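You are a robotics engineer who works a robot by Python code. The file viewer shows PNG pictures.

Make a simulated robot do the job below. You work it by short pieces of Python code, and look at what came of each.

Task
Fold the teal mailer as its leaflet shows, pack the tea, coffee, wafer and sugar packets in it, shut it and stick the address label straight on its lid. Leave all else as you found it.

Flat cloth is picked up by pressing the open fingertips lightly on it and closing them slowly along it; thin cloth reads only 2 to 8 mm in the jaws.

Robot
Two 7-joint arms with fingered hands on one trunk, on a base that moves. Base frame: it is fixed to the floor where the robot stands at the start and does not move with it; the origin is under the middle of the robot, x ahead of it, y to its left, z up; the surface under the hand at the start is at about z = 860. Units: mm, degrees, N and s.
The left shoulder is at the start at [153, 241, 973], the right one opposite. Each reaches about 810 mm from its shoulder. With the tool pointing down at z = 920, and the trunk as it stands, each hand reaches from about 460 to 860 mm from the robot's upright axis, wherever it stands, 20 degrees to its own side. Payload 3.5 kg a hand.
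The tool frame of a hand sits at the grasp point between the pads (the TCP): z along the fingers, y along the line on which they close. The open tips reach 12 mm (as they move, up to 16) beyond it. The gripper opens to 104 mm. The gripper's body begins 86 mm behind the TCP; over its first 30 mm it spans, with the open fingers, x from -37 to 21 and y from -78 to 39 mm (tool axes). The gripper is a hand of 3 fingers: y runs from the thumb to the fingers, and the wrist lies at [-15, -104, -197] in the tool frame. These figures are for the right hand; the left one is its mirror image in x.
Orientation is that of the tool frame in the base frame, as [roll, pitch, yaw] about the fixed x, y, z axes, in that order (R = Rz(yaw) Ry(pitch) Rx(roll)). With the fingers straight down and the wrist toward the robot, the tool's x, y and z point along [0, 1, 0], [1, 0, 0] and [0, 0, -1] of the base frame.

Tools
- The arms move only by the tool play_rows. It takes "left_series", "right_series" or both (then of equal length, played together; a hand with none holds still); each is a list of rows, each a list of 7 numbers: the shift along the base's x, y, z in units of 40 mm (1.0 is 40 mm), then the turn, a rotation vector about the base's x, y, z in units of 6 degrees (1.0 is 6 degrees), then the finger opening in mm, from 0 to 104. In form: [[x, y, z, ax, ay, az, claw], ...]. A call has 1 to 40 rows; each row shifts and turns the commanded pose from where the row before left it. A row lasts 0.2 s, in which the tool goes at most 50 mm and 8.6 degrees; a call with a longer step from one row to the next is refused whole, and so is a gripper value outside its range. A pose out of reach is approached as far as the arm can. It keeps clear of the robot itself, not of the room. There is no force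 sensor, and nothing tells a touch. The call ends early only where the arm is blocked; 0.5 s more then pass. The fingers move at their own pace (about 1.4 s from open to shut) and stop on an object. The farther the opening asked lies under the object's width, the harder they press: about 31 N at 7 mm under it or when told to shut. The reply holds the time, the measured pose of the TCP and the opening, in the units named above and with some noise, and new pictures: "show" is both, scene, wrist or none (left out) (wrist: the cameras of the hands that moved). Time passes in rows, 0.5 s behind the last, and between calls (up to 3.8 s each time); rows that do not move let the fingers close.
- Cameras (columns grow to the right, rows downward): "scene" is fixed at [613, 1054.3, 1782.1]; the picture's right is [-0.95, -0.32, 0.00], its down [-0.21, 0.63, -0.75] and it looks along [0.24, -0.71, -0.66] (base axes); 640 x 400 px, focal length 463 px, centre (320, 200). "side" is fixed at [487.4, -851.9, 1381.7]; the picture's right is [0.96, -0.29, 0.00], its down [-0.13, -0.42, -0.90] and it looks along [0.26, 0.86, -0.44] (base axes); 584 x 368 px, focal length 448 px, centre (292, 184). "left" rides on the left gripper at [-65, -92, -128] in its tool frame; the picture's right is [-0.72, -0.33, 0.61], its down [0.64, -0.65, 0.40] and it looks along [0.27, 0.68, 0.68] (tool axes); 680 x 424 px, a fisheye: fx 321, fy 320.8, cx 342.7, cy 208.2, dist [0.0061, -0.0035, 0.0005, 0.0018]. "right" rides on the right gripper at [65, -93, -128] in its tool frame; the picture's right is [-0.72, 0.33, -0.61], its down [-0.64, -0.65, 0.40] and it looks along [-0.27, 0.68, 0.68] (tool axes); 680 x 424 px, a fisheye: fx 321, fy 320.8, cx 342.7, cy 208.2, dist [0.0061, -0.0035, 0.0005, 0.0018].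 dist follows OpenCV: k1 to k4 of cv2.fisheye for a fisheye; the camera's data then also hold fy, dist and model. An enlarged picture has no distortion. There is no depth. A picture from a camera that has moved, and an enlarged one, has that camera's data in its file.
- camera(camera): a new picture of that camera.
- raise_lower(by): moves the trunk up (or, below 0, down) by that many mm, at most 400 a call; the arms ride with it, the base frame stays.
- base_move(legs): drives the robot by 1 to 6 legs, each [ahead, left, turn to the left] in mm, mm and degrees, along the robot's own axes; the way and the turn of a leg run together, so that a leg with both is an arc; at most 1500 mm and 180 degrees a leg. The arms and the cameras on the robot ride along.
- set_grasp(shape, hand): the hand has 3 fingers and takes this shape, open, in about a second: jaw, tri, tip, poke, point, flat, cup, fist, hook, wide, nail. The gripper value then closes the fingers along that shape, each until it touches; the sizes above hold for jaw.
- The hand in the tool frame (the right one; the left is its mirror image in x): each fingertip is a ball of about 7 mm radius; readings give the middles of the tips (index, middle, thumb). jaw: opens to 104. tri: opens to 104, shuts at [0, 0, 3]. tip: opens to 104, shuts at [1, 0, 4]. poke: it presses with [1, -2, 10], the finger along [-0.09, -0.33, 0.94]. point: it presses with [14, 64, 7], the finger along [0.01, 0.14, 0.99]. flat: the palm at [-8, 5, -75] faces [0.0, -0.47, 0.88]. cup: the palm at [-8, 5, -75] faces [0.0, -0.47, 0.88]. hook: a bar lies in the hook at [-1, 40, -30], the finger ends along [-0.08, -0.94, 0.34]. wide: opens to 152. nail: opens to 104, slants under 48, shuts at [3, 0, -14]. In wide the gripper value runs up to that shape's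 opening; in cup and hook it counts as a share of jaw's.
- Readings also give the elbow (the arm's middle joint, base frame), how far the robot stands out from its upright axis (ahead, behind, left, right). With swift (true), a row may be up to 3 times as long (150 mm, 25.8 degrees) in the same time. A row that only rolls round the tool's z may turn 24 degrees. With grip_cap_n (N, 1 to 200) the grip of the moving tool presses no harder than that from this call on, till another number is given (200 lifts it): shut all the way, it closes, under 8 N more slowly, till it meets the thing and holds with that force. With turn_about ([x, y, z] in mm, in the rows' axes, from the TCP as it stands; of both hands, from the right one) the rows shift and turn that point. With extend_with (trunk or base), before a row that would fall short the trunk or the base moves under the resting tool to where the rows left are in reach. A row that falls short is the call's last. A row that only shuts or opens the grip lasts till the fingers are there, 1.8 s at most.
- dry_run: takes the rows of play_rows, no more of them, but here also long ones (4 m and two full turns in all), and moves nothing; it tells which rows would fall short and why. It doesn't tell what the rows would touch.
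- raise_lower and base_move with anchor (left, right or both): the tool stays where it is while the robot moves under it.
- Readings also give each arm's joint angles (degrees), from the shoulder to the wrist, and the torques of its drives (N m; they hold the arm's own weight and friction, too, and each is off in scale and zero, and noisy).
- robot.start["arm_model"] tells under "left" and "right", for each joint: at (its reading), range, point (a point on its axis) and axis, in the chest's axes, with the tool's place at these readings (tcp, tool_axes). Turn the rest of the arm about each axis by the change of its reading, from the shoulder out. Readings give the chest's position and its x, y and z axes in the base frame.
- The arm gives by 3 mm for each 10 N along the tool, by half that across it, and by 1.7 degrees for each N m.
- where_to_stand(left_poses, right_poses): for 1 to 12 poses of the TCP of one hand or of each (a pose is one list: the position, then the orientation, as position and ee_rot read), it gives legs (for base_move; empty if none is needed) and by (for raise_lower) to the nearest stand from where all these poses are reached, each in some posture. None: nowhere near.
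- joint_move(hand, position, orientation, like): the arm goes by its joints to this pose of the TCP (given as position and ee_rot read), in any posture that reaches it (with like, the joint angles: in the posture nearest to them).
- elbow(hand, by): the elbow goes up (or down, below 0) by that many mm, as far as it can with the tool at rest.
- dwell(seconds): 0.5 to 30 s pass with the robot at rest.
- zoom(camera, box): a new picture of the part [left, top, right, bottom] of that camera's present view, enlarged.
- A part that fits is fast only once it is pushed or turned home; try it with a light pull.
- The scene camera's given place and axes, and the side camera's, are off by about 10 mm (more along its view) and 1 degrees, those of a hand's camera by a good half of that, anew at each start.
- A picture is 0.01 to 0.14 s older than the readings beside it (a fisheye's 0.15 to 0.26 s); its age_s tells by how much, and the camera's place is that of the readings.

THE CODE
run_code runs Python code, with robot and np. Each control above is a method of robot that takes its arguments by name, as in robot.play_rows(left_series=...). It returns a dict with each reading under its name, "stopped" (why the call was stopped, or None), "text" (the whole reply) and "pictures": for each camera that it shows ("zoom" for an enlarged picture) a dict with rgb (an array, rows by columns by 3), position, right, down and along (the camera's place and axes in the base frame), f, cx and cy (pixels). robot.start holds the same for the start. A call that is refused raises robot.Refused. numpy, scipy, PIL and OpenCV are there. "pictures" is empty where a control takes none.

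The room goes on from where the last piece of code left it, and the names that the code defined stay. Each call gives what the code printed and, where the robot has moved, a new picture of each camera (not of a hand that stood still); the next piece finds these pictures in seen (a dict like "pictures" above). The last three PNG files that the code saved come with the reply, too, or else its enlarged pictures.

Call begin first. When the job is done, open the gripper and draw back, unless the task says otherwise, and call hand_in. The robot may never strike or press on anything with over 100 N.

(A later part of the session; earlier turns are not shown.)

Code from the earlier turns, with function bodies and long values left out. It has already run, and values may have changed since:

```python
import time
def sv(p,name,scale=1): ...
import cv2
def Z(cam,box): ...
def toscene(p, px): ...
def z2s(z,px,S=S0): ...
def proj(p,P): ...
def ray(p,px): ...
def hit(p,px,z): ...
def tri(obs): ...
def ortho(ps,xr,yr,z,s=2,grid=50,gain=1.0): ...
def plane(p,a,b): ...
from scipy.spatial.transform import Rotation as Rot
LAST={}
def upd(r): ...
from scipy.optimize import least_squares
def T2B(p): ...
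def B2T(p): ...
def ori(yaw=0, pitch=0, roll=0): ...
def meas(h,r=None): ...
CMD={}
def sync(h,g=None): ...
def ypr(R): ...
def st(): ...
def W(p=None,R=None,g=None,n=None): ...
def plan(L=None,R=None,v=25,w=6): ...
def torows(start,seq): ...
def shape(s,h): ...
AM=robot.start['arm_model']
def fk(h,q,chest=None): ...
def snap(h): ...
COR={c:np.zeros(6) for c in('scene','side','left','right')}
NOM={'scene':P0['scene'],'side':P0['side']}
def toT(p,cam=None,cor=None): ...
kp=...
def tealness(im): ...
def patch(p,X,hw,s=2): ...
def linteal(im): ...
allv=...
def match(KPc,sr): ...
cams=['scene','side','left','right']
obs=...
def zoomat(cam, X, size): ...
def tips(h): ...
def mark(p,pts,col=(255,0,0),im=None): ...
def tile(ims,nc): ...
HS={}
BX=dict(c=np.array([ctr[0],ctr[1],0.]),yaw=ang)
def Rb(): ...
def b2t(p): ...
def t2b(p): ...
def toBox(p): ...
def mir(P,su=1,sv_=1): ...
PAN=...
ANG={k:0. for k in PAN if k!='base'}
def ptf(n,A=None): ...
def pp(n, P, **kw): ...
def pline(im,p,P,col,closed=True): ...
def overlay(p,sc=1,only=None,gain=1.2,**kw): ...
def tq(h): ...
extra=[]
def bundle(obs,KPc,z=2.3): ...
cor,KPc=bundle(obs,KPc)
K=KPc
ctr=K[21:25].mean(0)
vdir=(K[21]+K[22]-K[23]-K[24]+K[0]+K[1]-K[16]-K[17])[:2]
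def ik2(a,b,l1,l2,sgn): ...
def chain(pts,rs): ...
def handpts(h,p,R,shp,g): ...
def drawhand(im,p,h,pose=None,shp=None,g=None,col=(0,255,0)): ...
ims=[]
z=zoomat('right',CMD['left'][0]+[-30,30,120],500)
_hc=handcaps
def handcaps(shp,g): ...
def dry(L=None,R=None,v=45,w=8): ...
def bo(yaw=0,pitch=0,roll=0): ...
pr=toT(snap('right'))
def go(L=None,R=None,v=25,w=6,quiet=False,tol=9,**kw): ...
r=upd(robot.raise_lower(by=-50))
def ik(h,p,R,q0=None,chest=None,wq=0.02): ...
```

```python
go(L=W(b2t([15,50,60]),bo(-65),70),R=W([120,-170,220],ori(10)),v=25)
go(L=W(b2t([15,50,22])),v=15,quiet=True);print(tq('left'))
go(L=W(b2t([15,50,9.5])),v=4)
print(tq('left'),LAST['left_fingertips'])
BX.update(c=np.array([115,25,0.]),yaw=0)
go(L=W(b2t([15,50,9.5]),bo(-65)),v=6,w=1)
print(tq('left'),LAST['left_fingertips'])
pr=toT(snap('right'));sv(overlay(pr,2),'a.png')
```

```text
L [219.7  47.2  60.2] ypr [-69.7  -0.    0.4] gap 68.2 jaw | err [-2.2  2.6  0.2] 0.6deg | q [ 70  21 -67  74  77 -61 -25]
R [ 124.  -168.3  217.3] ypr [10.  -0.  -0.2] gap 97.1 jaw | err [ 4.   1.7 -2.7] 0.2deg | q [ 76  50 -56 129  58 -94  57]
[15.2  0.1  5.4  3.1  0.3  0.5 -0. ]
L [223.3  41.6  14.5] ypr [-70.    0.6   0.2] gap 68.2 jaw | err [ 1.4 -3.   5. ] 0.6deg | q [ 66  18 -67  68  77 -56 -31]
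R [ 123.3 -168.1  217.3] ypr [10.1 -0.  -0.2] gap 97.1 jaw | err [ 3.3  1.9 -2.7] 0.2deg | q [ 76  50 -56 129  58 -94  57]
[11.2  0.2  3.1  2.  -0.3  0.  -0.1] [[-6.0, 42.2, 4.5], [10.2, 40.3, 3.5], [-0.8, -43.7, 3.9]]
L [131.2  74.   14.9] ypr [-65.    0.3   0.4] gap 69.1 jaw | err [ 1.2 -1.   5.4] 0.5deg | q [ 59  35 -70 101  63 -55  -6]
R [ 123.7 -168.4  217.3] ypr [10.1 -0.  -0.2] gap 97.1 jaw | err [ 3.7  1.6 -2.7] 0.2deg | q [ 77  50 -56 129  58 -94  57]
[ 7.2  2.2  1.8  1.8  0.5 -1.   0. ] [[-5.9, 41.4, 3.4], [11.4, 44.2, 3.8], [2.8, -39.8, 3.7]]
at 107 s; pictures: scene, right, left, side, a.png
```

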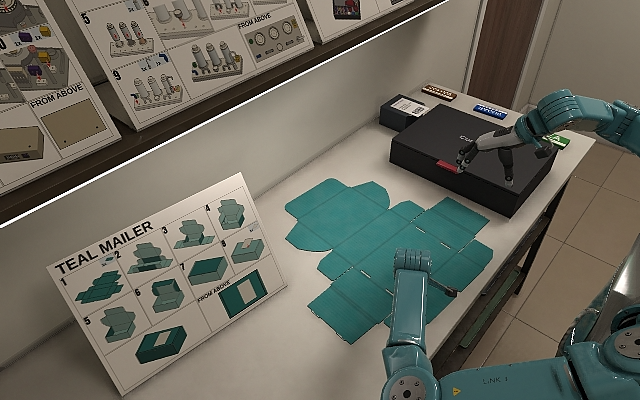

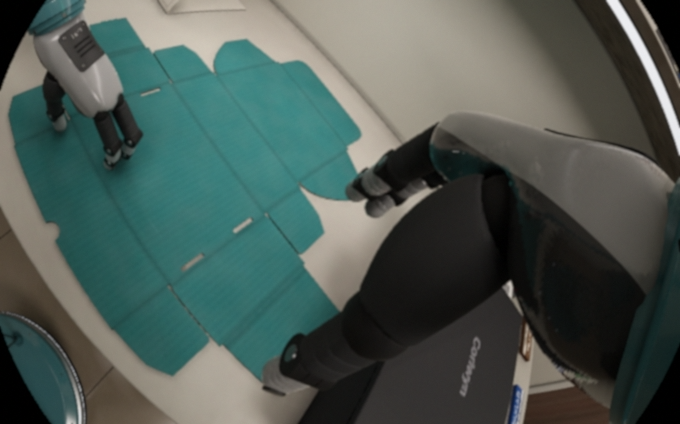

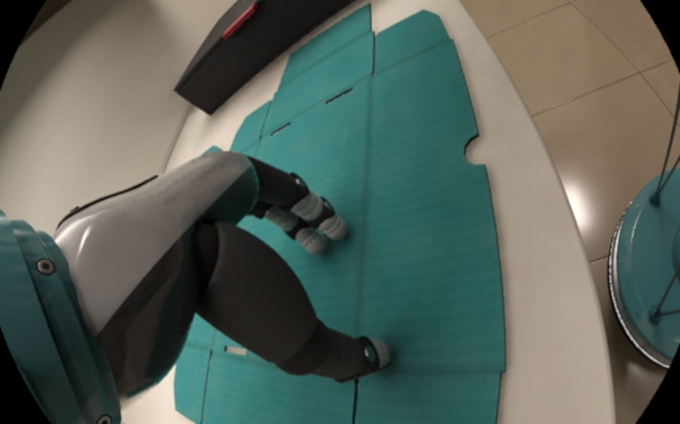

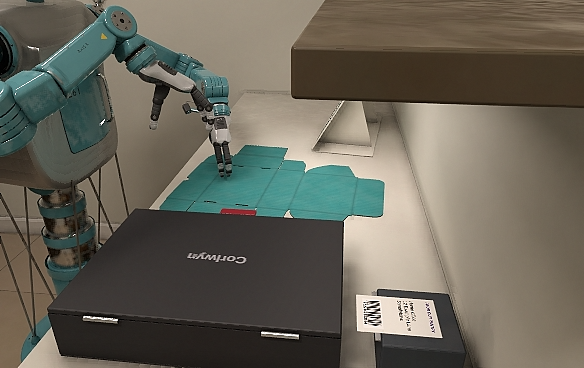

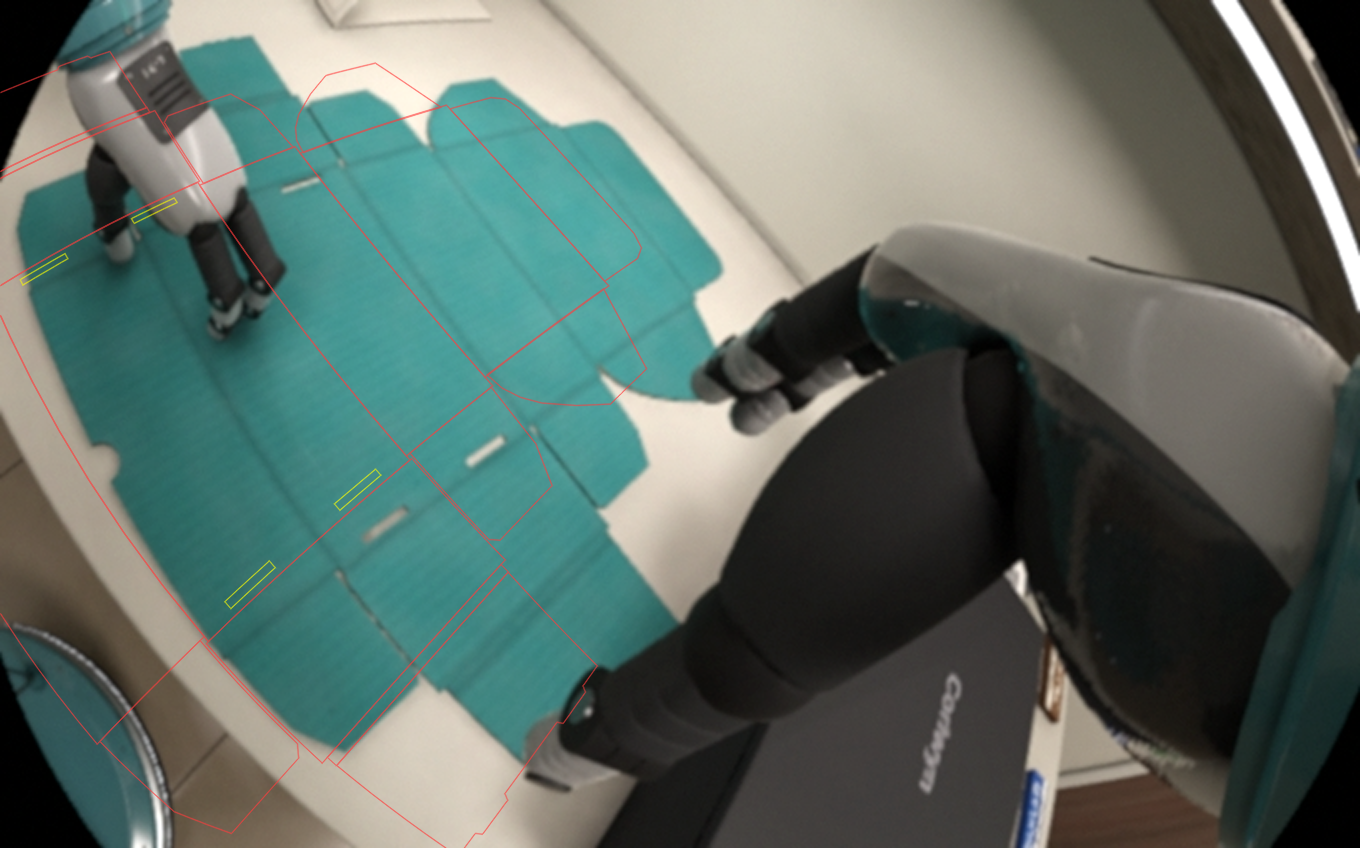

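```python
BX.update(c=np.array([202.4,-3.9,0.]),yaw=-5.13)
def resync(h,n=3):
    # free air only: adopt the mean measured pose as the commanded one
    ps=[];Rs=[]
    for i in range(n):
        upd(robot.dwell(seconds=0.5));p,R=meas(h);ps.append(p);Rs.append(R.as_quat())
    CMD[h][0]=np.mean(ps,0);CMD[h][1]=Rot.from_quat(Rs).mean()
go(L=W([130,75,45]),v=10,quiet=True)
go(L=W(b2t([0,30,45]),bo(-65),104),v=25,quiet=True)
resync('left');resync('right')
go(L=W(b2t([0,30,20]),bo(-65)),v=10);print(tq('left'))
go(L=W(b2t([0,30,9])),v=4)
print(tq('left'),LAST['left_fingertips'])
go(L=W(CMD['left'][0]+[-25,8,0]),v=4)
print(tq('left'),LAST['left_fingertips'])
pr=toT(snap('right'));sv(overlay(pr,1.5),'a.png')
```

```text
L [205.6  29.4  21. ] ypr [-70.3  -0.2  -0.1] gap 97.8 jaw | err [0.5 3.4 1. ] 0.3deg | q [ 66  18 -69  73  75 -57 -25]
R [ 124.  -168.4  217.2] ypr [10.1 -0.  -0.2] gap 97.1 jaw | err [ 0.  -0.1  0. ] 0.0deg | q [ 76  50 -56 129  58 -94  57]
[15.1 -0.3  5.8  3.3  0.2  0.6  0. ]
L [205.1  29.3  12.9] ypr [-70.1   0.6   0.1] gap 97.0 jaw | err [0.  3.3 3.9] 0.6deg | q [ 65  18 -69  73  74 -56 -26]
R [ 123.8 -168.1  217.2] ypr [10.1 -0.  -0.2] gap 97.1 jaw | err [-0.2  0.2  0. ] 0.0deg | q [ 76  50 -56 129  58 -94  57]
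[11.5 -0.2  3.6  2.8  0.1 -0.  -0. ] [[-6.3, 58.2, 3.1], [10.9, 59.7, 3.2], [0.4, -59.7, 1.8]]
L [182.8  32.7  13.2] ypr [-70.1   1.    0.2] gap 97.1 jaw | err [ 2.7 -1.2  4.2] 1.0deg | q [ 63  23 -69  81  72 -55 -21]
R [ 123.8 -168.5  217.2] ypr [10.  -0.  -0.2] gap 97.1 jaw | err [-0.1 -0.2  0. ] 0.1deg | q [ 76  50 -56 129  58 -94  57]
[ 9.4  1.4  2.5  2.2  0.1 -1.2 -0.1] [[-6.3, 58.2, 3.1], [10.0, 59.9, 3.7], [-0.2, -59.5, 0.9]]
at 120 s; pictures: scene, left, side, a.png
```

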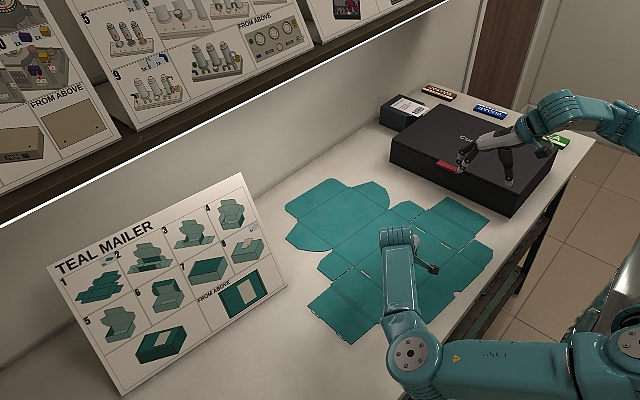

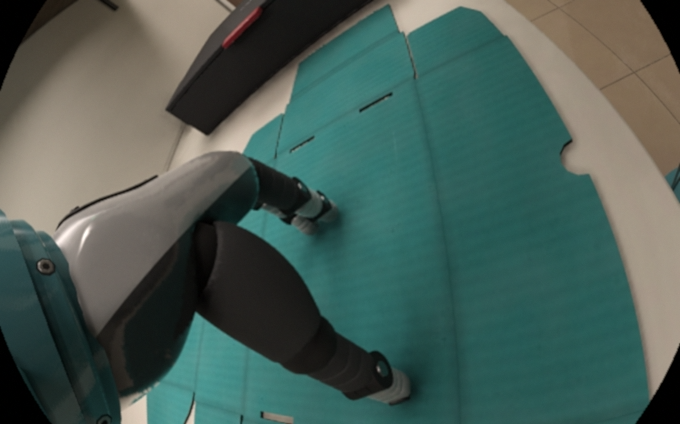

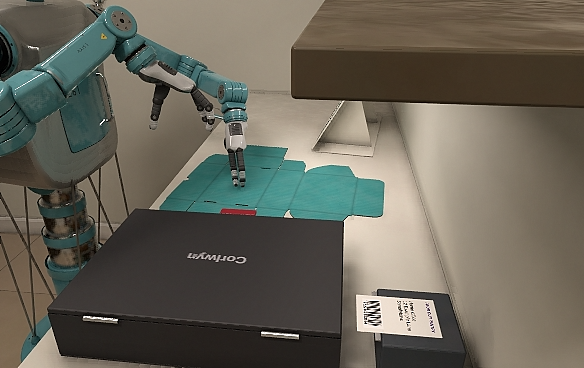

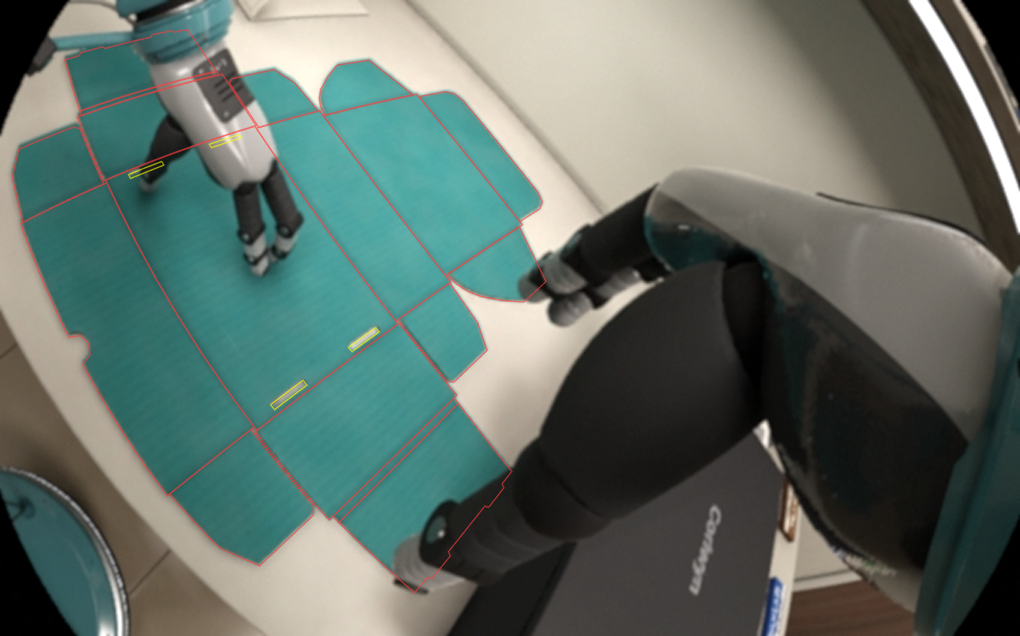

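```python
go(L=W(CMD['left'][0]+[0,0,20]),v=10,quiet=True)
go(L=W(b2t([25,45,30]),bo(-75)),v=20,quiet=True)
go(L=W(b2t([25,45,6.5])),v=6,quiet=True)
shape('nail','right')
go(R=W(b2t([-150,-55,90]),bo(0,3),48),v=25)
resync('right')
go(R=W(b2t([-142,-55,15])),v=15,quiet=True)
for zc in (4,0,-2,-4,-6):
    go(R=W(b2t([-142,-55,zc])),quiet=True);print(zc,t2b(meas('right')[0]),t2b(tips('right')).ravel(),tq('right'))
sv(tile([zoomat('left',b2t([-160,-55,10]),140),zoomat('side',b2t([-160,-55,10]),160)],2),'a.png')
```

```text
L [232.7  39.8  12.8] ypr [-80.2   1.3   0.3] gap 95.2 jaw | err [1.4 1.1 6.3] 1.3deg | q [ 67  13 -64  56  85 -61 -51]
R [ 44.2 -48.1  89.8] ypr [-5.1  3.  -0. ] gap 51.8 nail | err [-3.9 -2.9 -0.2] 0.0deg | q [  64   24  -81  133   22 -114   93]
4 [-139.4  -52.6    6.5] [-109.5  -51.8   22.1 -145.8  -60.9   53.4 -172.4  -50.7   18.4] [ 8.1  0.8  4.3  4.9 -0.3  0.   0.1]
0 [-140.7  -52.7    1.2] [-110.8  -51.9   16.8 -147.1  -61.1   48.1 -173.7  -50.9   13.2] [ 8.2 -0.5  4.4  4.9 -0.3 -0.1  0.1]
-2 [-139.9  -53.6   -1.1] [-110.   -52.8   14.5 -146.3  -62.1   45.8 -172.8  -51.8   10.9] [ 7.9  0.3  4.3  4.8 -0.4  0.   0.1]
-4 [-141.   -53.3   -2.5] [-111.   -52.5   13.1 -147.4  -61.7   44.4 -173.9  -51.4    9.5] [ 8.2 -0.2  4.2  4.3 -0.3  0.   0.1]
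-6 [-141.6  -54.3   -3.1] [-111.6  -53.5   12.5 -148.   -62.7   43.8 -174.5  -52.5    8.9] [ 8.   0.4  4.4  4.3 -0.3  0.   0.1]
at 137 s; pictures: scene, right, left, side, a.png
```

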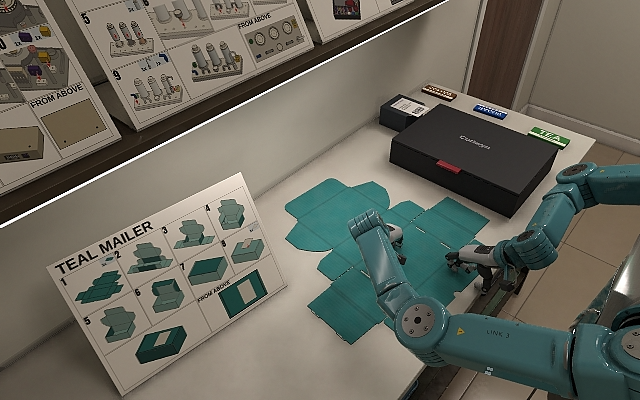

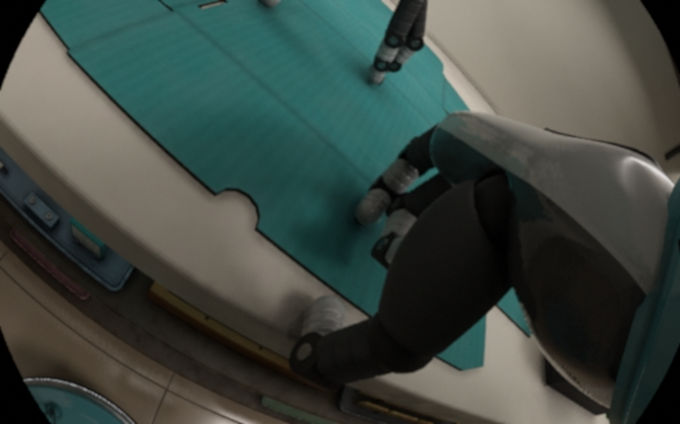

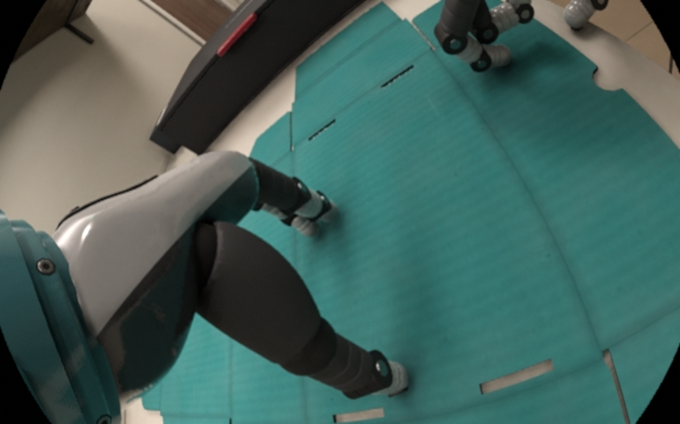

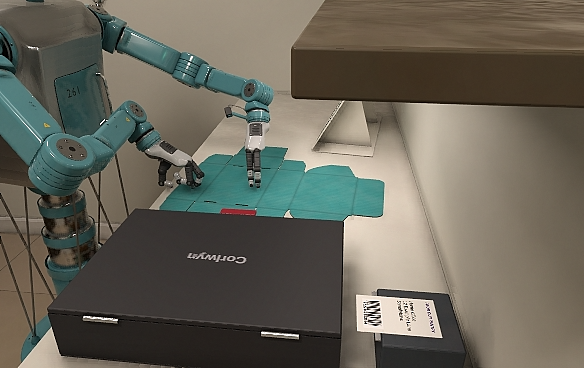

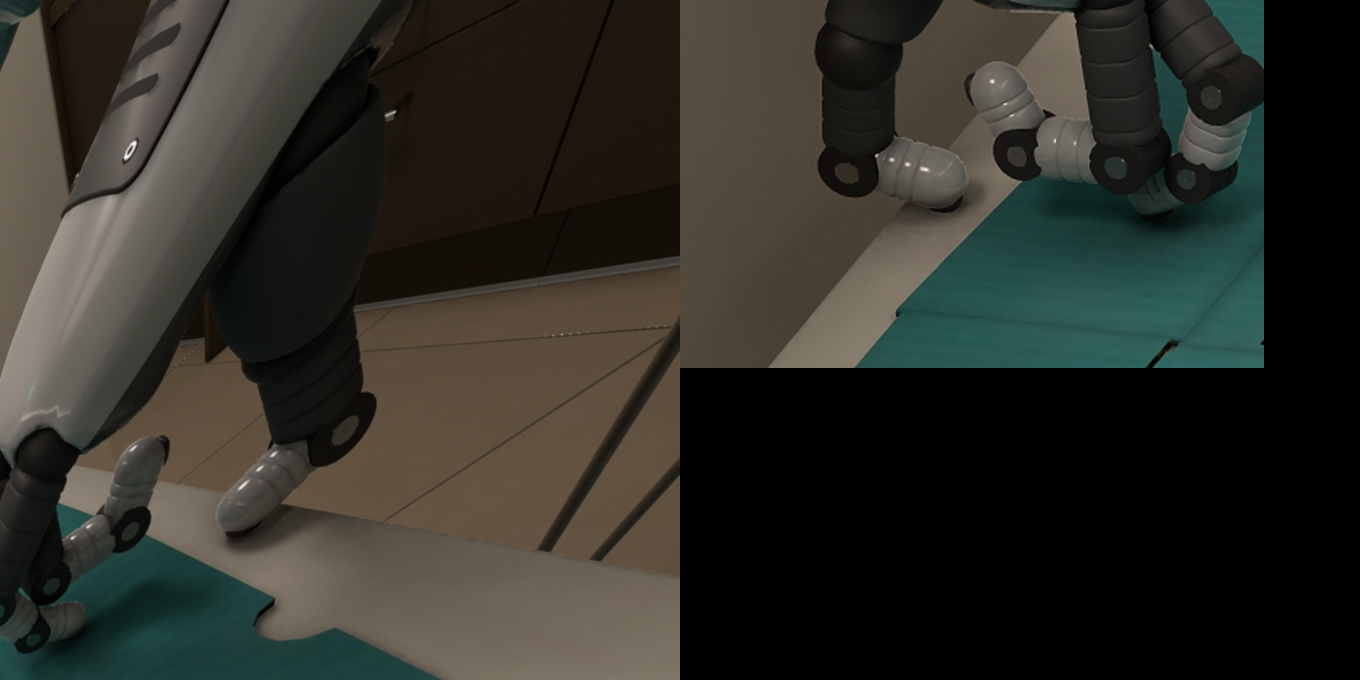

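```python
ims=[]
for u in(-134,-130,-127,-124):
    go(R=W(b2t([u,-55,-6])),v=3,quiet=True);print(u,t2b(meas('right')[0]),t2b(tips('right')).ravel(),tq('right'))
    ims.append(zoomat('side',b2t([-155,-55,10]),130))
sv(tile(ims,2),'a.png')
```

```text
-134 [-133.3  -52.7   -4. ] [-103.4  -51.9   11.6 -139.7  -61.2   42.9 -166.3  -50.9    8. ] [ 8.8  0.8  4.3  4.4 -0.3  0.1  0.1]
-130 [-128.9  -51.9   -5.2] [ -99.   -51.1   10.4 -135.3  -60.4   41.7 -161.8  -50.1    6.8] [ 8.9  0.4  4.6  3.  -0.3  0.   0. ]
-127 [-128.2  -54.    -3.2] [ -98.2  -53.2   12.4 -134.5  -62.4   43.7 -161.9  -53.4    9.5] [ 9.3  1.7  4.8  3.  -0.9 -0.1  0.1]
-124 [-124.5  -52.9   -3.5] [ -94.5  -52.1   12.1 -130.8  -61.4   43.4 -157.5  -52.4    8.5] [10.5  1.3  5.7  2.1 -1.  -0.1  0.1]
at 143 s; pictures: scene, right, side, a.png
```

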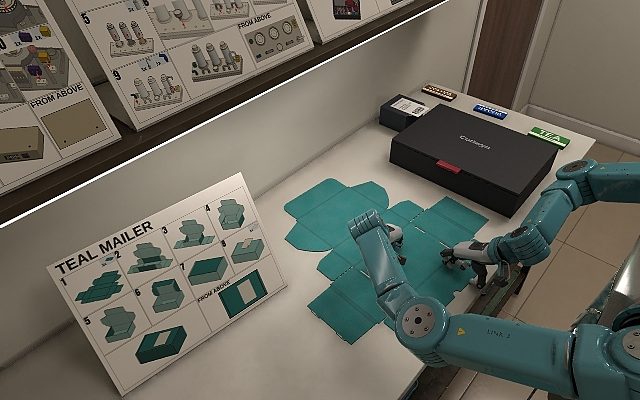

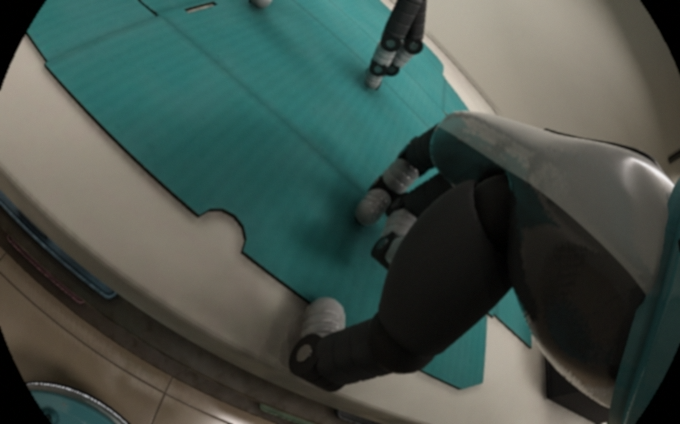

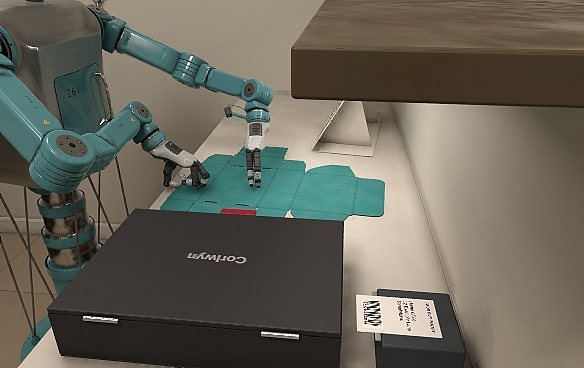

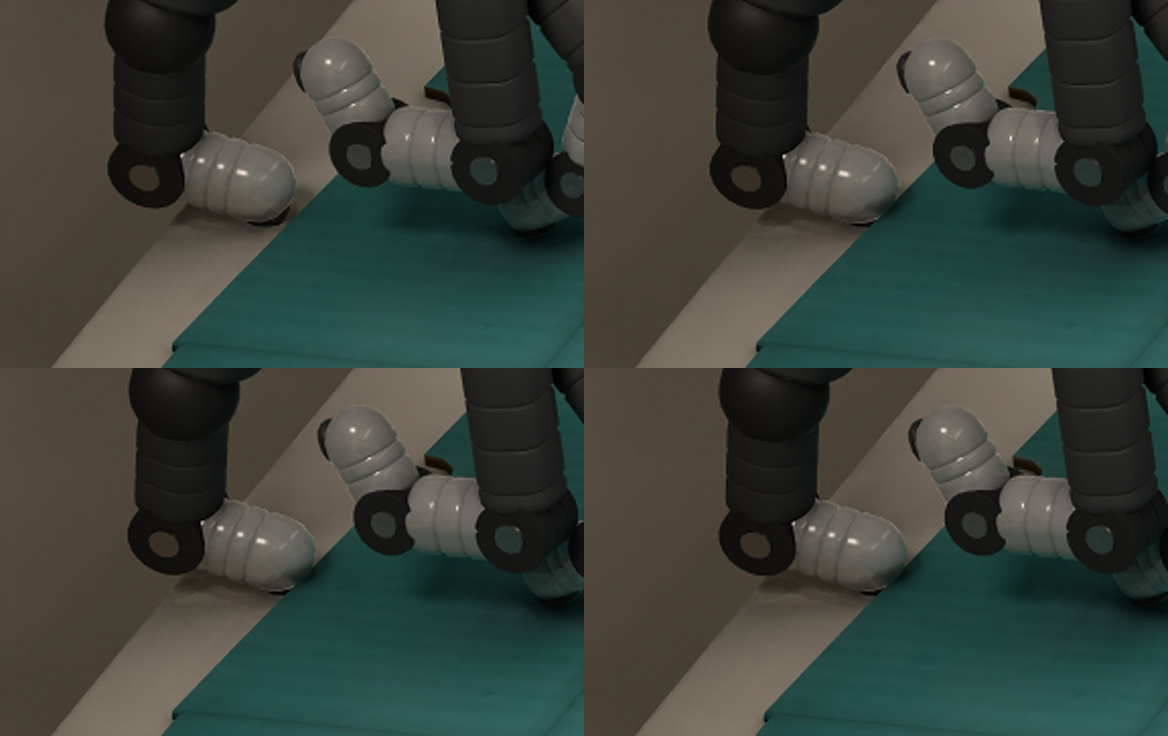

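```python
ims=[]
for u,zc in((-123,-2),(-123,2),(-122.5,7),(-122,13)):
    go(R=W(b2t([u,-55,zc])),v=2,quiet=True);print(u,t2b(meas('right')[0]),t2b(tips('right')).ravel(),tq('right'))
    ims.append(zoomat('side',b2t([-155,-55,10]),130))
sv(tile(ims,2),'a.png')
```

```text
-123 [-123.8  -54.2   -0.5] [ -93.9  -53.3   15.1 -130.1  -62.6   46.4 -156.9  -53.7   11.5] [11.3  0.4  6.2  3.5 -1.1  0.   0.1]
-123 [-123.3  -53.8    2.2] [ -93.4  -52.9   17.8 -129.6  -62.2   49.1 -155.4  -53.2   14.3] [10.9  0.7  6.2  3.1 -1.2  0.2  0.2]
-122.5 [-120.1  -53.8   10.1] [ -90.2  -53.    25.8 -126.5  -62.2   57.  -151.3  -52.3   23.7] [ 9.2  0.5  4.7  4.  -0.2 -0.1  0.1]
-122 [-119.3  -55.    14.5] [ -89.4  -54.2   30.1 -125.7  -63.4   61.4 -150.6  -53.4   28.1] [ 8.8 -0.6  4.7  4.2 -0.3  0.   0. ]
at 152 s; pictures: scene, right, side, a.png
```

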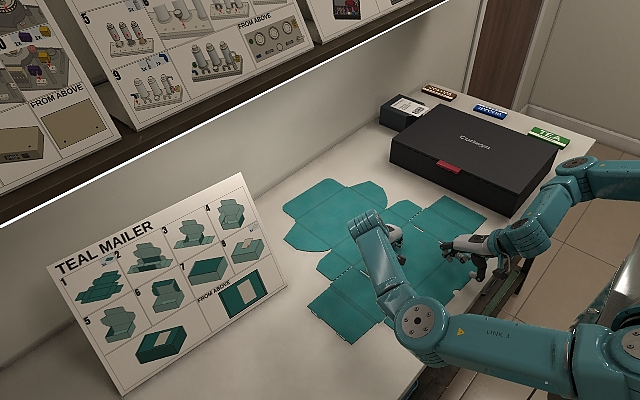

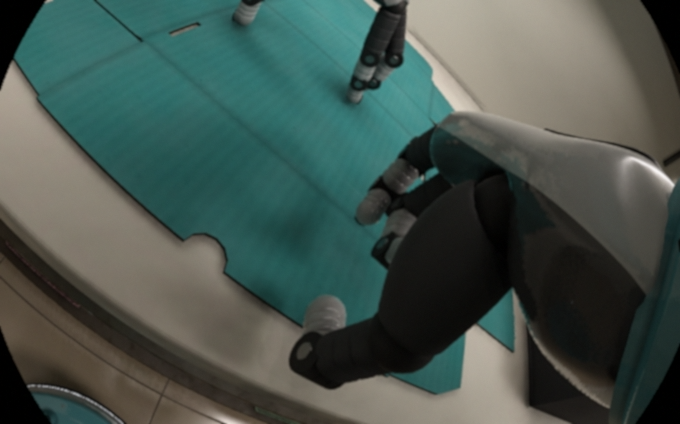

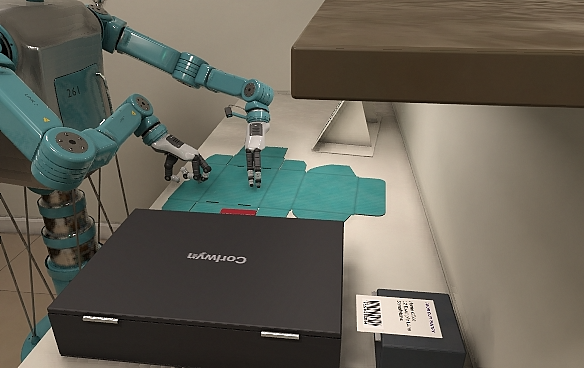

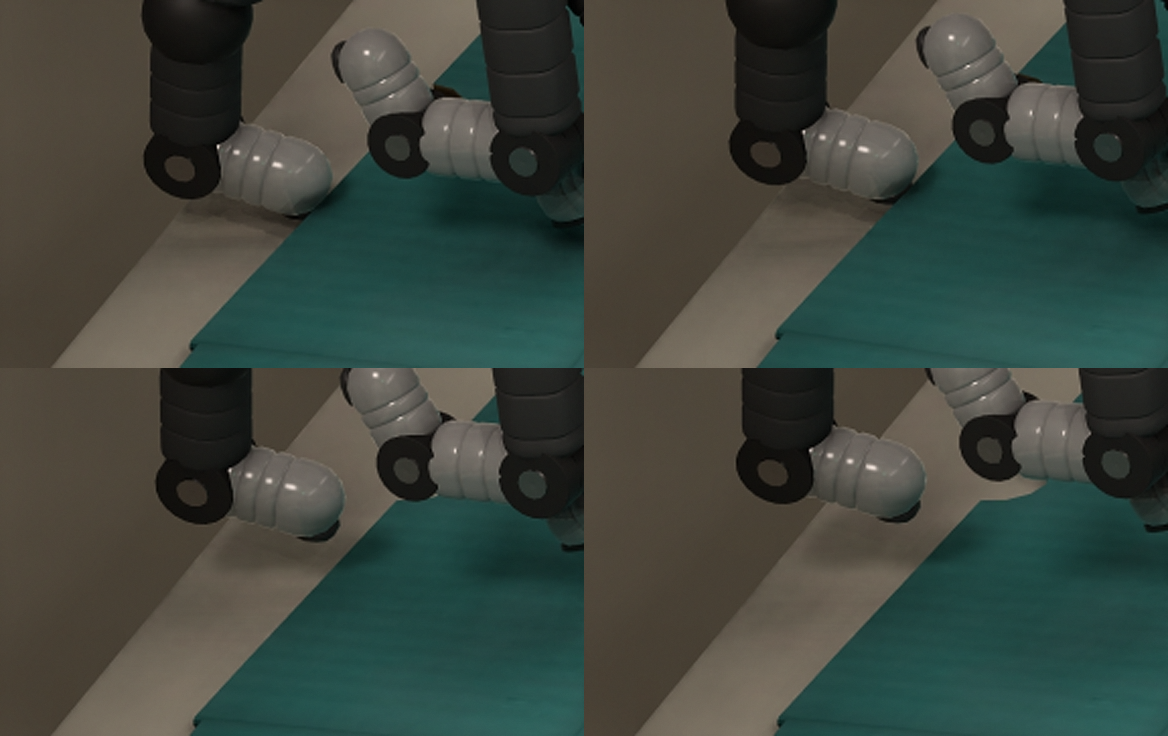

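```python
from matplotlib.path import Path as MPath
def edge_samples(step=8):
    S=[]
    for n,(par,o,d,P) in PAN.items():
        P=np.array(P,float)
        for a,b in zip(P,np.roll(P,-1,0)):
            L=np.linalg.norm(b-a)
            if L<9: continue
            hinge=None
            if par is not None and abs((a-o)@d)<.6 and abs((b-o)@d)<.6: hinge=n
            child=[c for c,(pa,oo,dd,_) in PAN.items() if pa==n and abs((a-oo)@dd)<.6 and abs((b-oo)@dd)<.6]
            if child: continue
            for s in(np.arange(int(L/step)+1)+.5)/(int(L/step)+1): S.append((n,a+(b-a)*s,(b-a)/L,hinge))
    for s in(1,-1):
        for t in(1,-1):
            for u in(30,40,50): S.append(('base',np.array([u*s,110.7*t]),np.array([1.,0]),'slot'))
            for u in(24,56): S.append(('base',np.array([u*s,110.7*t]),np.array([0,1.]),None))
    return [s for s in S if s[3]!='slot']
ES=edge_samples();ESn=np.array([s[0] for s in ES]);ESp=np.array([s[1] for s in ES]);ESd=np.array([s[2] for s in ES])
PATHS={n:MPath(np.array(PAN[n][3],float)) for n in PAN}
def allpts(P2):
    X=np.zeros((len(ES),3))
    for n in PAN: m=ESn==n;X[m]=pp(n,P2[m])
    return X
def robotballs():
    P=[];r=[]
    for h in('left','right'):
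        p,R=meas(h);a,b,_=handpts(h,p,R,LAST[h+'_shape'],LAST[h+'_finger_gap']);P.append(a[::2]);r.append(b[::2]+3)
        J=fk(h,LAST[h+'_joint angles'])[2]
        for i,j,rr in((1,3,62),(3,5,52),(5,6,48)): P.append(np.linspace(J[i],J[j],10));r.append(np.full(10,rr))
    return np.vstack(P),np.concatenate(r)
CASE=(np.array([30,-600,0.]),np.array([480,-312,95.]))
def visible(p,X,balls):
    o=p['position'];D=X-o;L=np.linalg.norm(D,axis=1);D=D/L[:,None];vis=np.ones(len(X),bool)
    for n in PAN:
        O=pp(n,[0,0,0]);U=pp(n,[1,0,0])-O;V=pp(n,[0,1,0])-O;N=np.cross(U,V)
        t=((O-o)@N)/(D@N+1e-12);Y=o+D*t[:,None]-O
        vis&=~((t>0)&(t<L-5)&PATHS[n].contains_points(np.c_[Y@U,Y@V]))
    B,r=balls;k=np.linalg.norm(B-o,axis=1)>r+12;B=B[k];r=r[k]
    t=(B-o)@D.T;d2=np.sum((B-o)**2,1)[:,None]-t**2
    vis&=~((d2<r[:,None]**2)&(t>0)&(t<L[None]+r[:,None])).any(0)
    t1=(CASE[0]-o)/D;t2=(CASE[1]-o)/D;tn=np.minimum(t1,t2).max(1);tf=np.maximum(t1,t2).min(1)
    vis&=~((tn<tf)&(tn>0)&(tn<L))
    uv=proj(p,X);h,w=p['rgb'].shape[:2]
    vis&=(uv[:,0]>4)&(uv[:,0]<w-5)&(uv[:,1]>4)&(uv[:,1]<h-5)&(D@p['along']>0.3)
    if p.get('dist') is not None: vis&=np.hypot(uv[:,0]-p['cx'],uv[:,1]-p['cy'])<335
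    return vis
def getp(k): return BX['c'][0] if k=='x' else BX['c'][1] if k=='y' else BX['yaw'] if k=='yaw' else ANG[k]
def setp(k,v):
    if k=='x': BX['c'][0]=v
    elif k=='y': BX['c'][1]=v
    elif k=='yaw': BX['yaw']=v
    else: ANG[k]=v
def fit(ps,keys=(),radii=(14,8,4,3),pose=True):
    keys=(['x','y','yaw'] if pose else [])+list(keys);balls=robotballs()
    ims=[cv2.GaussianBlur(np.log(p['rgb'].astype(np.float32)+25),(0,0),0.8) for p in ps]
    for rad in radii:
        X=allpts(ESp);X2=allpts(ESp+ESd);use=np.array([s[3] is None or abs(ANG[s[3]])>30 for s in ES]);obs=[]
        for p,im in zip(ps,ims):
            m=np.where(visible(p,X,balls)&use)[0]
            if not len(m): continue
            uv=proj(p,X[m]);t=proj(p,X2[m])-uv;t/=np.linalg.norm(t,axis=1)[:,None]+1e-9;nr=np.c_[-t[:,1],t[:,0]]
            mm=np.linalg.norm(X[m]-p['position'],axis=1)/p['f'];s=np.linspace(-1,1,41)[None]*np.maximum(rad/mm,2.5)[:,None]
            G=0
            for dt in(-2,0,2):
                Q=(uv+t*dt)[:,None]+nr[:,None]*s[...,None];Q=Q.astype(np.float32);e=nr[:,None].astype(np.float32)
                G=G+cv2.remap(im,(Q+e)[...,0],(Q+e)[...,1],1)-cv2.remap(im,(Q-e)[...,0],(Q-e)[...,1],1)
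            G=G/3;G=np.abs(G[...,1]-G[...,0])*2+np.linalg.norm(G,axis=2)*.5
            j=(G*(1-.3*np.linspace(-1,1,41)**2)).argmax(1);g=G[np.arange(len(m)),j];ok=(g>0.07)&(j>0)&(j<40)
            obs.append((p,m[ok],(uv+nr*s[np.arange(len(m)),j][:,None])[ok],nr[ok],(mm*np.minimum(g/.3,1)**.5)[ok]))
        x0=np.array([getp(k) for k in keys],float)
        def res(x):
            for k,v in zip(keys,x): setp(k,v)
            X=allpts(ESp);return np.concatenate([((proj(p,X[m])-q)*nr).sum(1)*w for p,m,q,nr,w in obs]+[(x-x0)*.05])
        s=least_squares(res,x0,loss='cauchy',f_scale=max(rad/4,1.2),diff_step=None,x_scale=1,max_nfev=25);res(s.x)
    print('fit',{k:round(float(getp(k)),1) for k in keys},'med %.2f'%np.median(abs(s.fun)),[len(o[1]) for o in obs])
def overlay(p,sc=1,gain=1.2,**kw):
    im=np.clip(p['rgb']*gain,0,255).astype(np.uint8)
    if sc!=1: im=cv2.resize(im,None,fx=sc,fy=sc,interpolation=cv2.INTER_CUBIC)
    X=allpts(ESp);X2=allpts(ESp+ESd*3);m=visible(p,X,robotballs())
    for a,b in zip((proj(p,X[m])+.5)*sc-.5,(proj(p,X2[m])+.5)*sc-.5): cv2.line(im,tuple((a*8).astype(int)),tuple((b*8).astype(int)),(255,40,40),1,cv2.LINE_AA,3)
    return im
def look(X=None,size=700,hands=('left','right')):
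    X=b2t([20,0,40]) if X is None else X
    return [toT(snap(h)) for h in hands]+[zoomat('scene',X,size),zoomat('side',X,size)]
go(R=W(b2t([-110,-130,160]),bo(10,0)),v=20,quiet=True)
go(L=W(CMD['left'][0]+[0,0,40]),v=15,quiet=True)
go(L=W([150,230,150],ori(-20)),R=W([150,-200,170],ori(10)),v=25,quiet=True)
shape('point','left');shape('point','right');resync('left');resync('right',1)
t0=time.time();ps=look(size=900);fit(ps);print(time.time()-t0)
sv(tile([overlay(p) for p in ps],2),'a.png')
```

```text
Traceback (most recent call last):
  File "code24", line 2, in <module>
    from matplotlib.path import Path as MPath
ModuleNotFoundError: No module named 'matplotlib'
at 152 s; pictures: none, as the robot has not moved
```

```python
class MPath:
    def __init__(s,P): s.P=P
    def contains_points(s,Q):
        c=np.zeros(len(Q),bool)
        for a,b in zip(s.P,np.roll(s.P,-1,0)):
            if a[1]!=b[1]: c^=((a[1]>Q[:,1])!=(b[1]>Q[:,1]))&(Q[:,0]<(b[0]-a[0])*(Q[:,1]-a[1])/(b[1]-a[1])+a[0])
        return c
import linecache
src=linecache.getlines('code24');print(len(src))
if src: exec(''.join(l for l in src if 'matplotlib' not in l))
```

```text
92
fit {'x': 206.3, 'y': -3.4, 'yaw': -4.1} med 0.77 [283, 271, 315, 255]
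2.8662164211273193
at 165 s; pictures: scene, right, left, side, a.png
```

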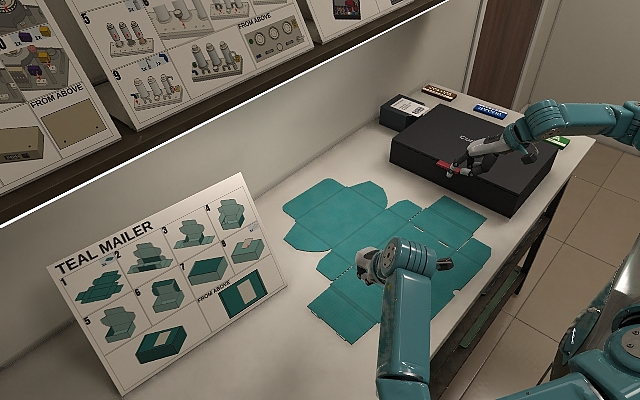

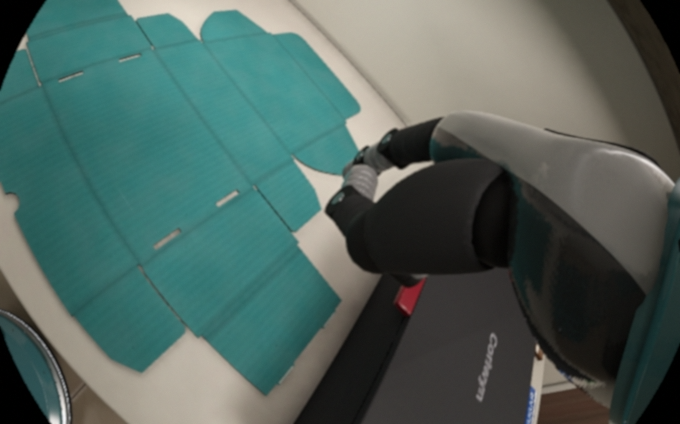

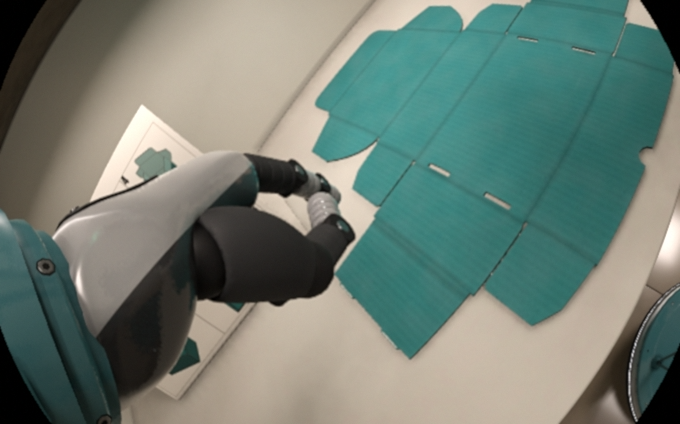

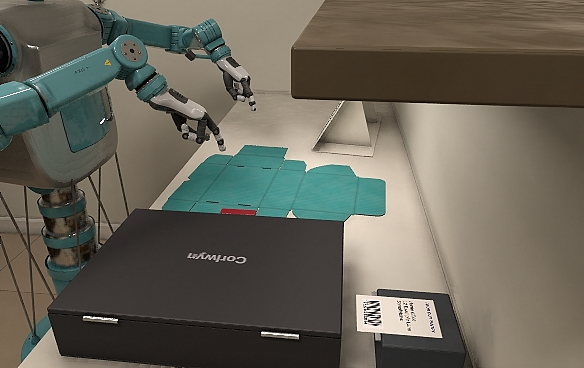

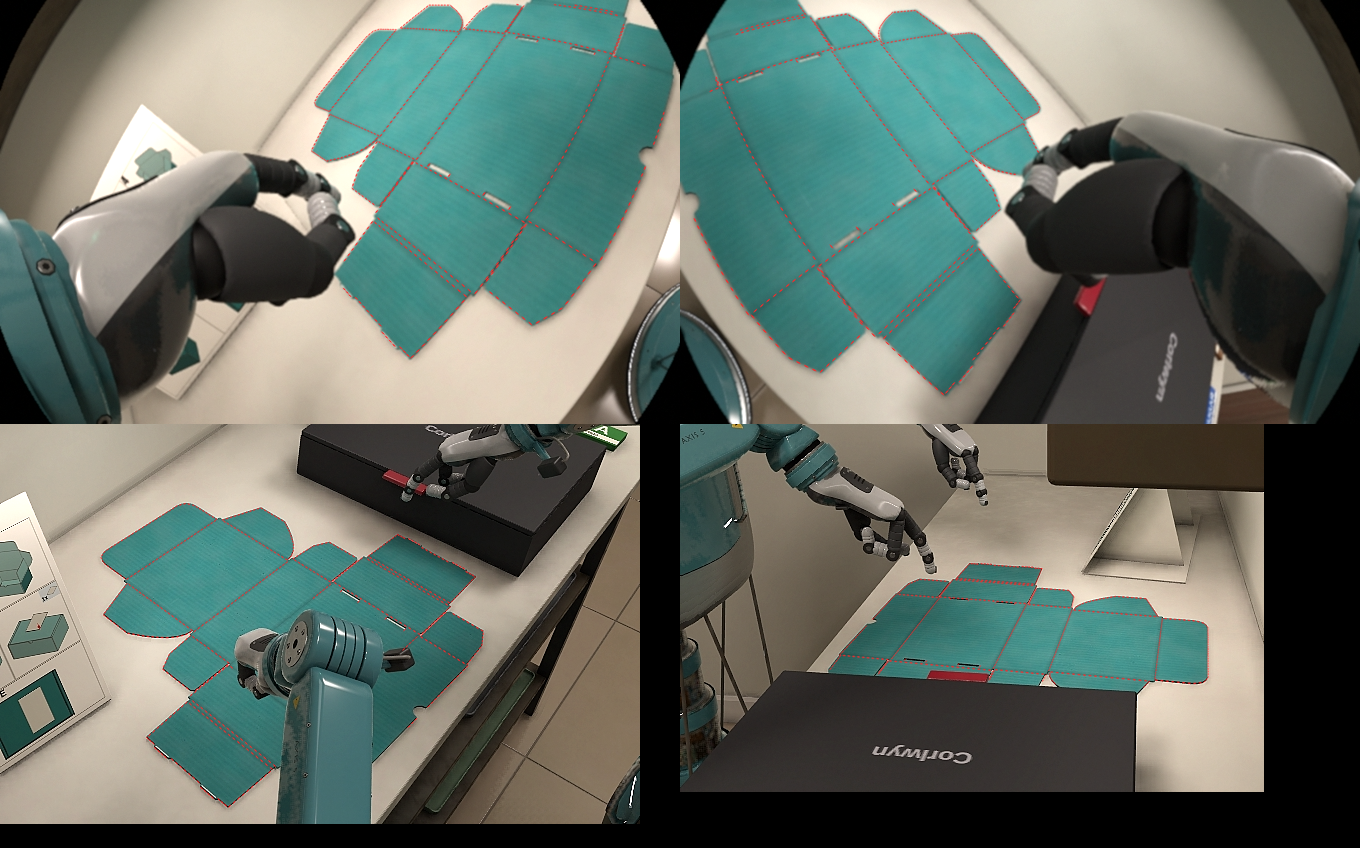

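```python
print(LAST['left_fingertips'],LAST['right_fingertips'])
def ft(h,i=0): return np.array(LAST[h+'_fingertips'][i])
def at(X,R,off,g=None,n=None): return W(np.array(X,float)-R.apply(off),R,g,n)
oR=ft('right');oL=ft('left');RR=ori(10,-5);RL=ori(-10,-5)
go(R=[at(b2t([100,-205,60]),RR,oR),at(b2t([100,-205,20]),RR,oR)],v=20,quiet=True);resync('right',1)
go(R=at(b2t([100,-205,6]),RR,oR),v=5,quiet=True);print(tips('right')[0],tq('right'))
X=b2t([100,-205,6])+[0,12+32,0]
go(R=at(X,RR,oR),v=5,quiet=True);print(tips('right')[0],tq('right'))
go(R=[at(X+[0,-8,0],RR,oR),at(X+[0,-20,60],RR,oR)],v=10,quiet=True)
BX['c']+=[0,32,0]
ps=look(size=900);fit(ps);sv(tile([overlay(p) for p in ps[:2]],2),'a.png')
```

```text
[[-13.7, 62.8, 0.5], [10.5, -6.6, -57.2], [-18.1, 31.4, -26.9]] [[13.9, 63.2, 0.2], [-9.1, -7.2, -56.6], [16.7, 31.2, -27.7]]
[ 291.3 -216.5    7.8] [10.8  4.   6.   3.3  0.   0.4  0.1]
[ 292.6 -172.5    7.8] [11.7  2.5  5.4  3.1  0.   0.4  0. ]
fit {'x': 205.2, 'y': 26.0, 'yaw': -3.1} med 0.65 [284, 145, 313, 251]
at 174 s; pictures: scene, right, side, a.png
```

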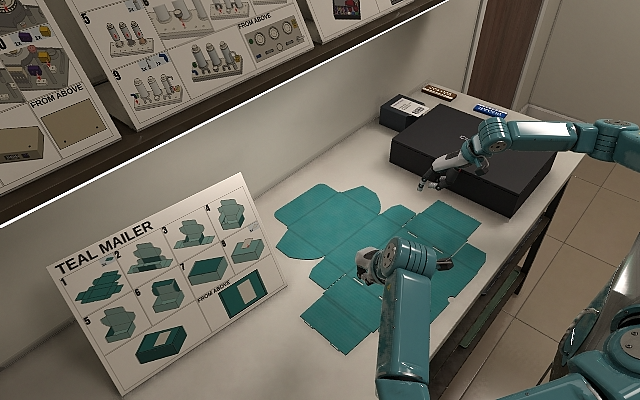

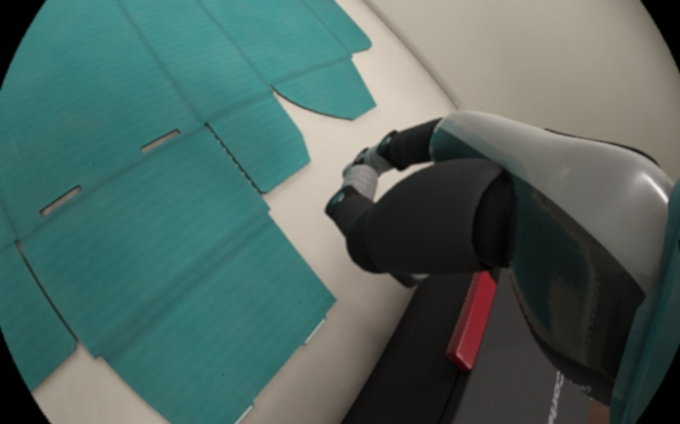

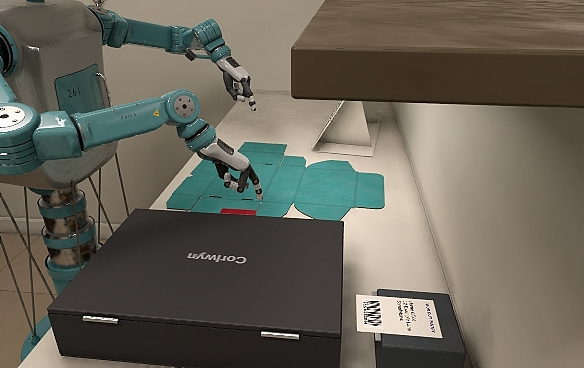

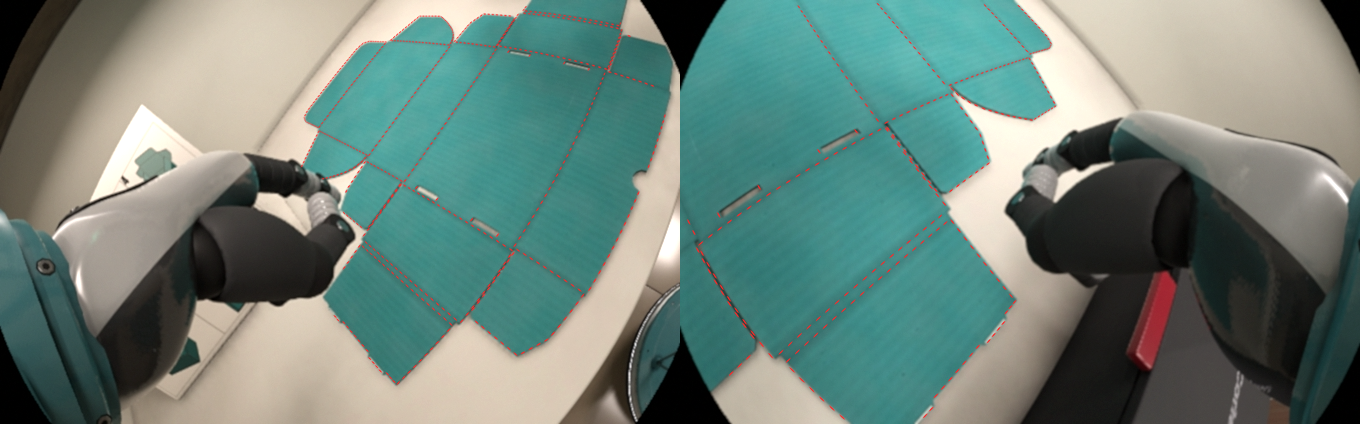

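```python
XL=b2t([88,225,0]);XR=b2t([88,-225,0])
go(L=at(XL+[0,0,50],RL,oL),R=at(XR+[0,0,50],RR,oR),v=20,quiet=True)
go(L=at(XL+[0,0,20],RL,oL),R=at(XR+[0,0,20],RR,oR),v=10,quiet=True);resync('left',2);resync('right',1)
go(L=at(XL+[0,0,5.5],RL,oL),R=at(XR+[0,0,5.5],RR,oR),v=5,quiet=True);print(tips('left')[0],tips('right')[0])
BX.update(c=np.array([115,26,0.]),yaw=0)
XL=b2t([72.3+5.5,225,5.5]);XR=b2t([72.3+5.5,-225,5.5])
go(L=at(XL,RL,oL),R=at(XR,RR,oR),v=6,quiet=True);print(tips('left')[0],tips('right')[0])
go(L=[at(XL+[8,0,3],RL,oL),at(XL+[8,0,140],RL,oL)],R=[at(XR+[8,0,3],RR,oR),at(XR+[8,0,140],RR,oR)],v=15)
ps=look(size=900);fit(ps);sv(tile([overlay(p) for p in ps[:2]],2),'a.png')
```

```text
[305.5 247.5   5.9] [ 281.2 -204.9    5. ]
[191.8 254.2   7.6] [ 191.1 -200.4    7. ]
L [142.2 277.9 152.2] ypr [-9.9 -4.9  0.3] gap 0.1 point | err [0.6 2.5 0.7] 0.3deg | q [ 67  62 -56 120  59 -79  44]
R [ 140.5 -223.6  152.2] ypr [ 9.9 -5.1 -0.4] gap 96.1 point | err [-0.8  0.1  1. ] 0.4deg | q [ 71  59 -62 121  58 -81  48]
fit {'x': 113.8, 'y': 25.6, 'yaw': -0.4} med 0.73 [198, 176, 297, 278]
at 186 s; pictures: scene, right, left, side, a.png
```

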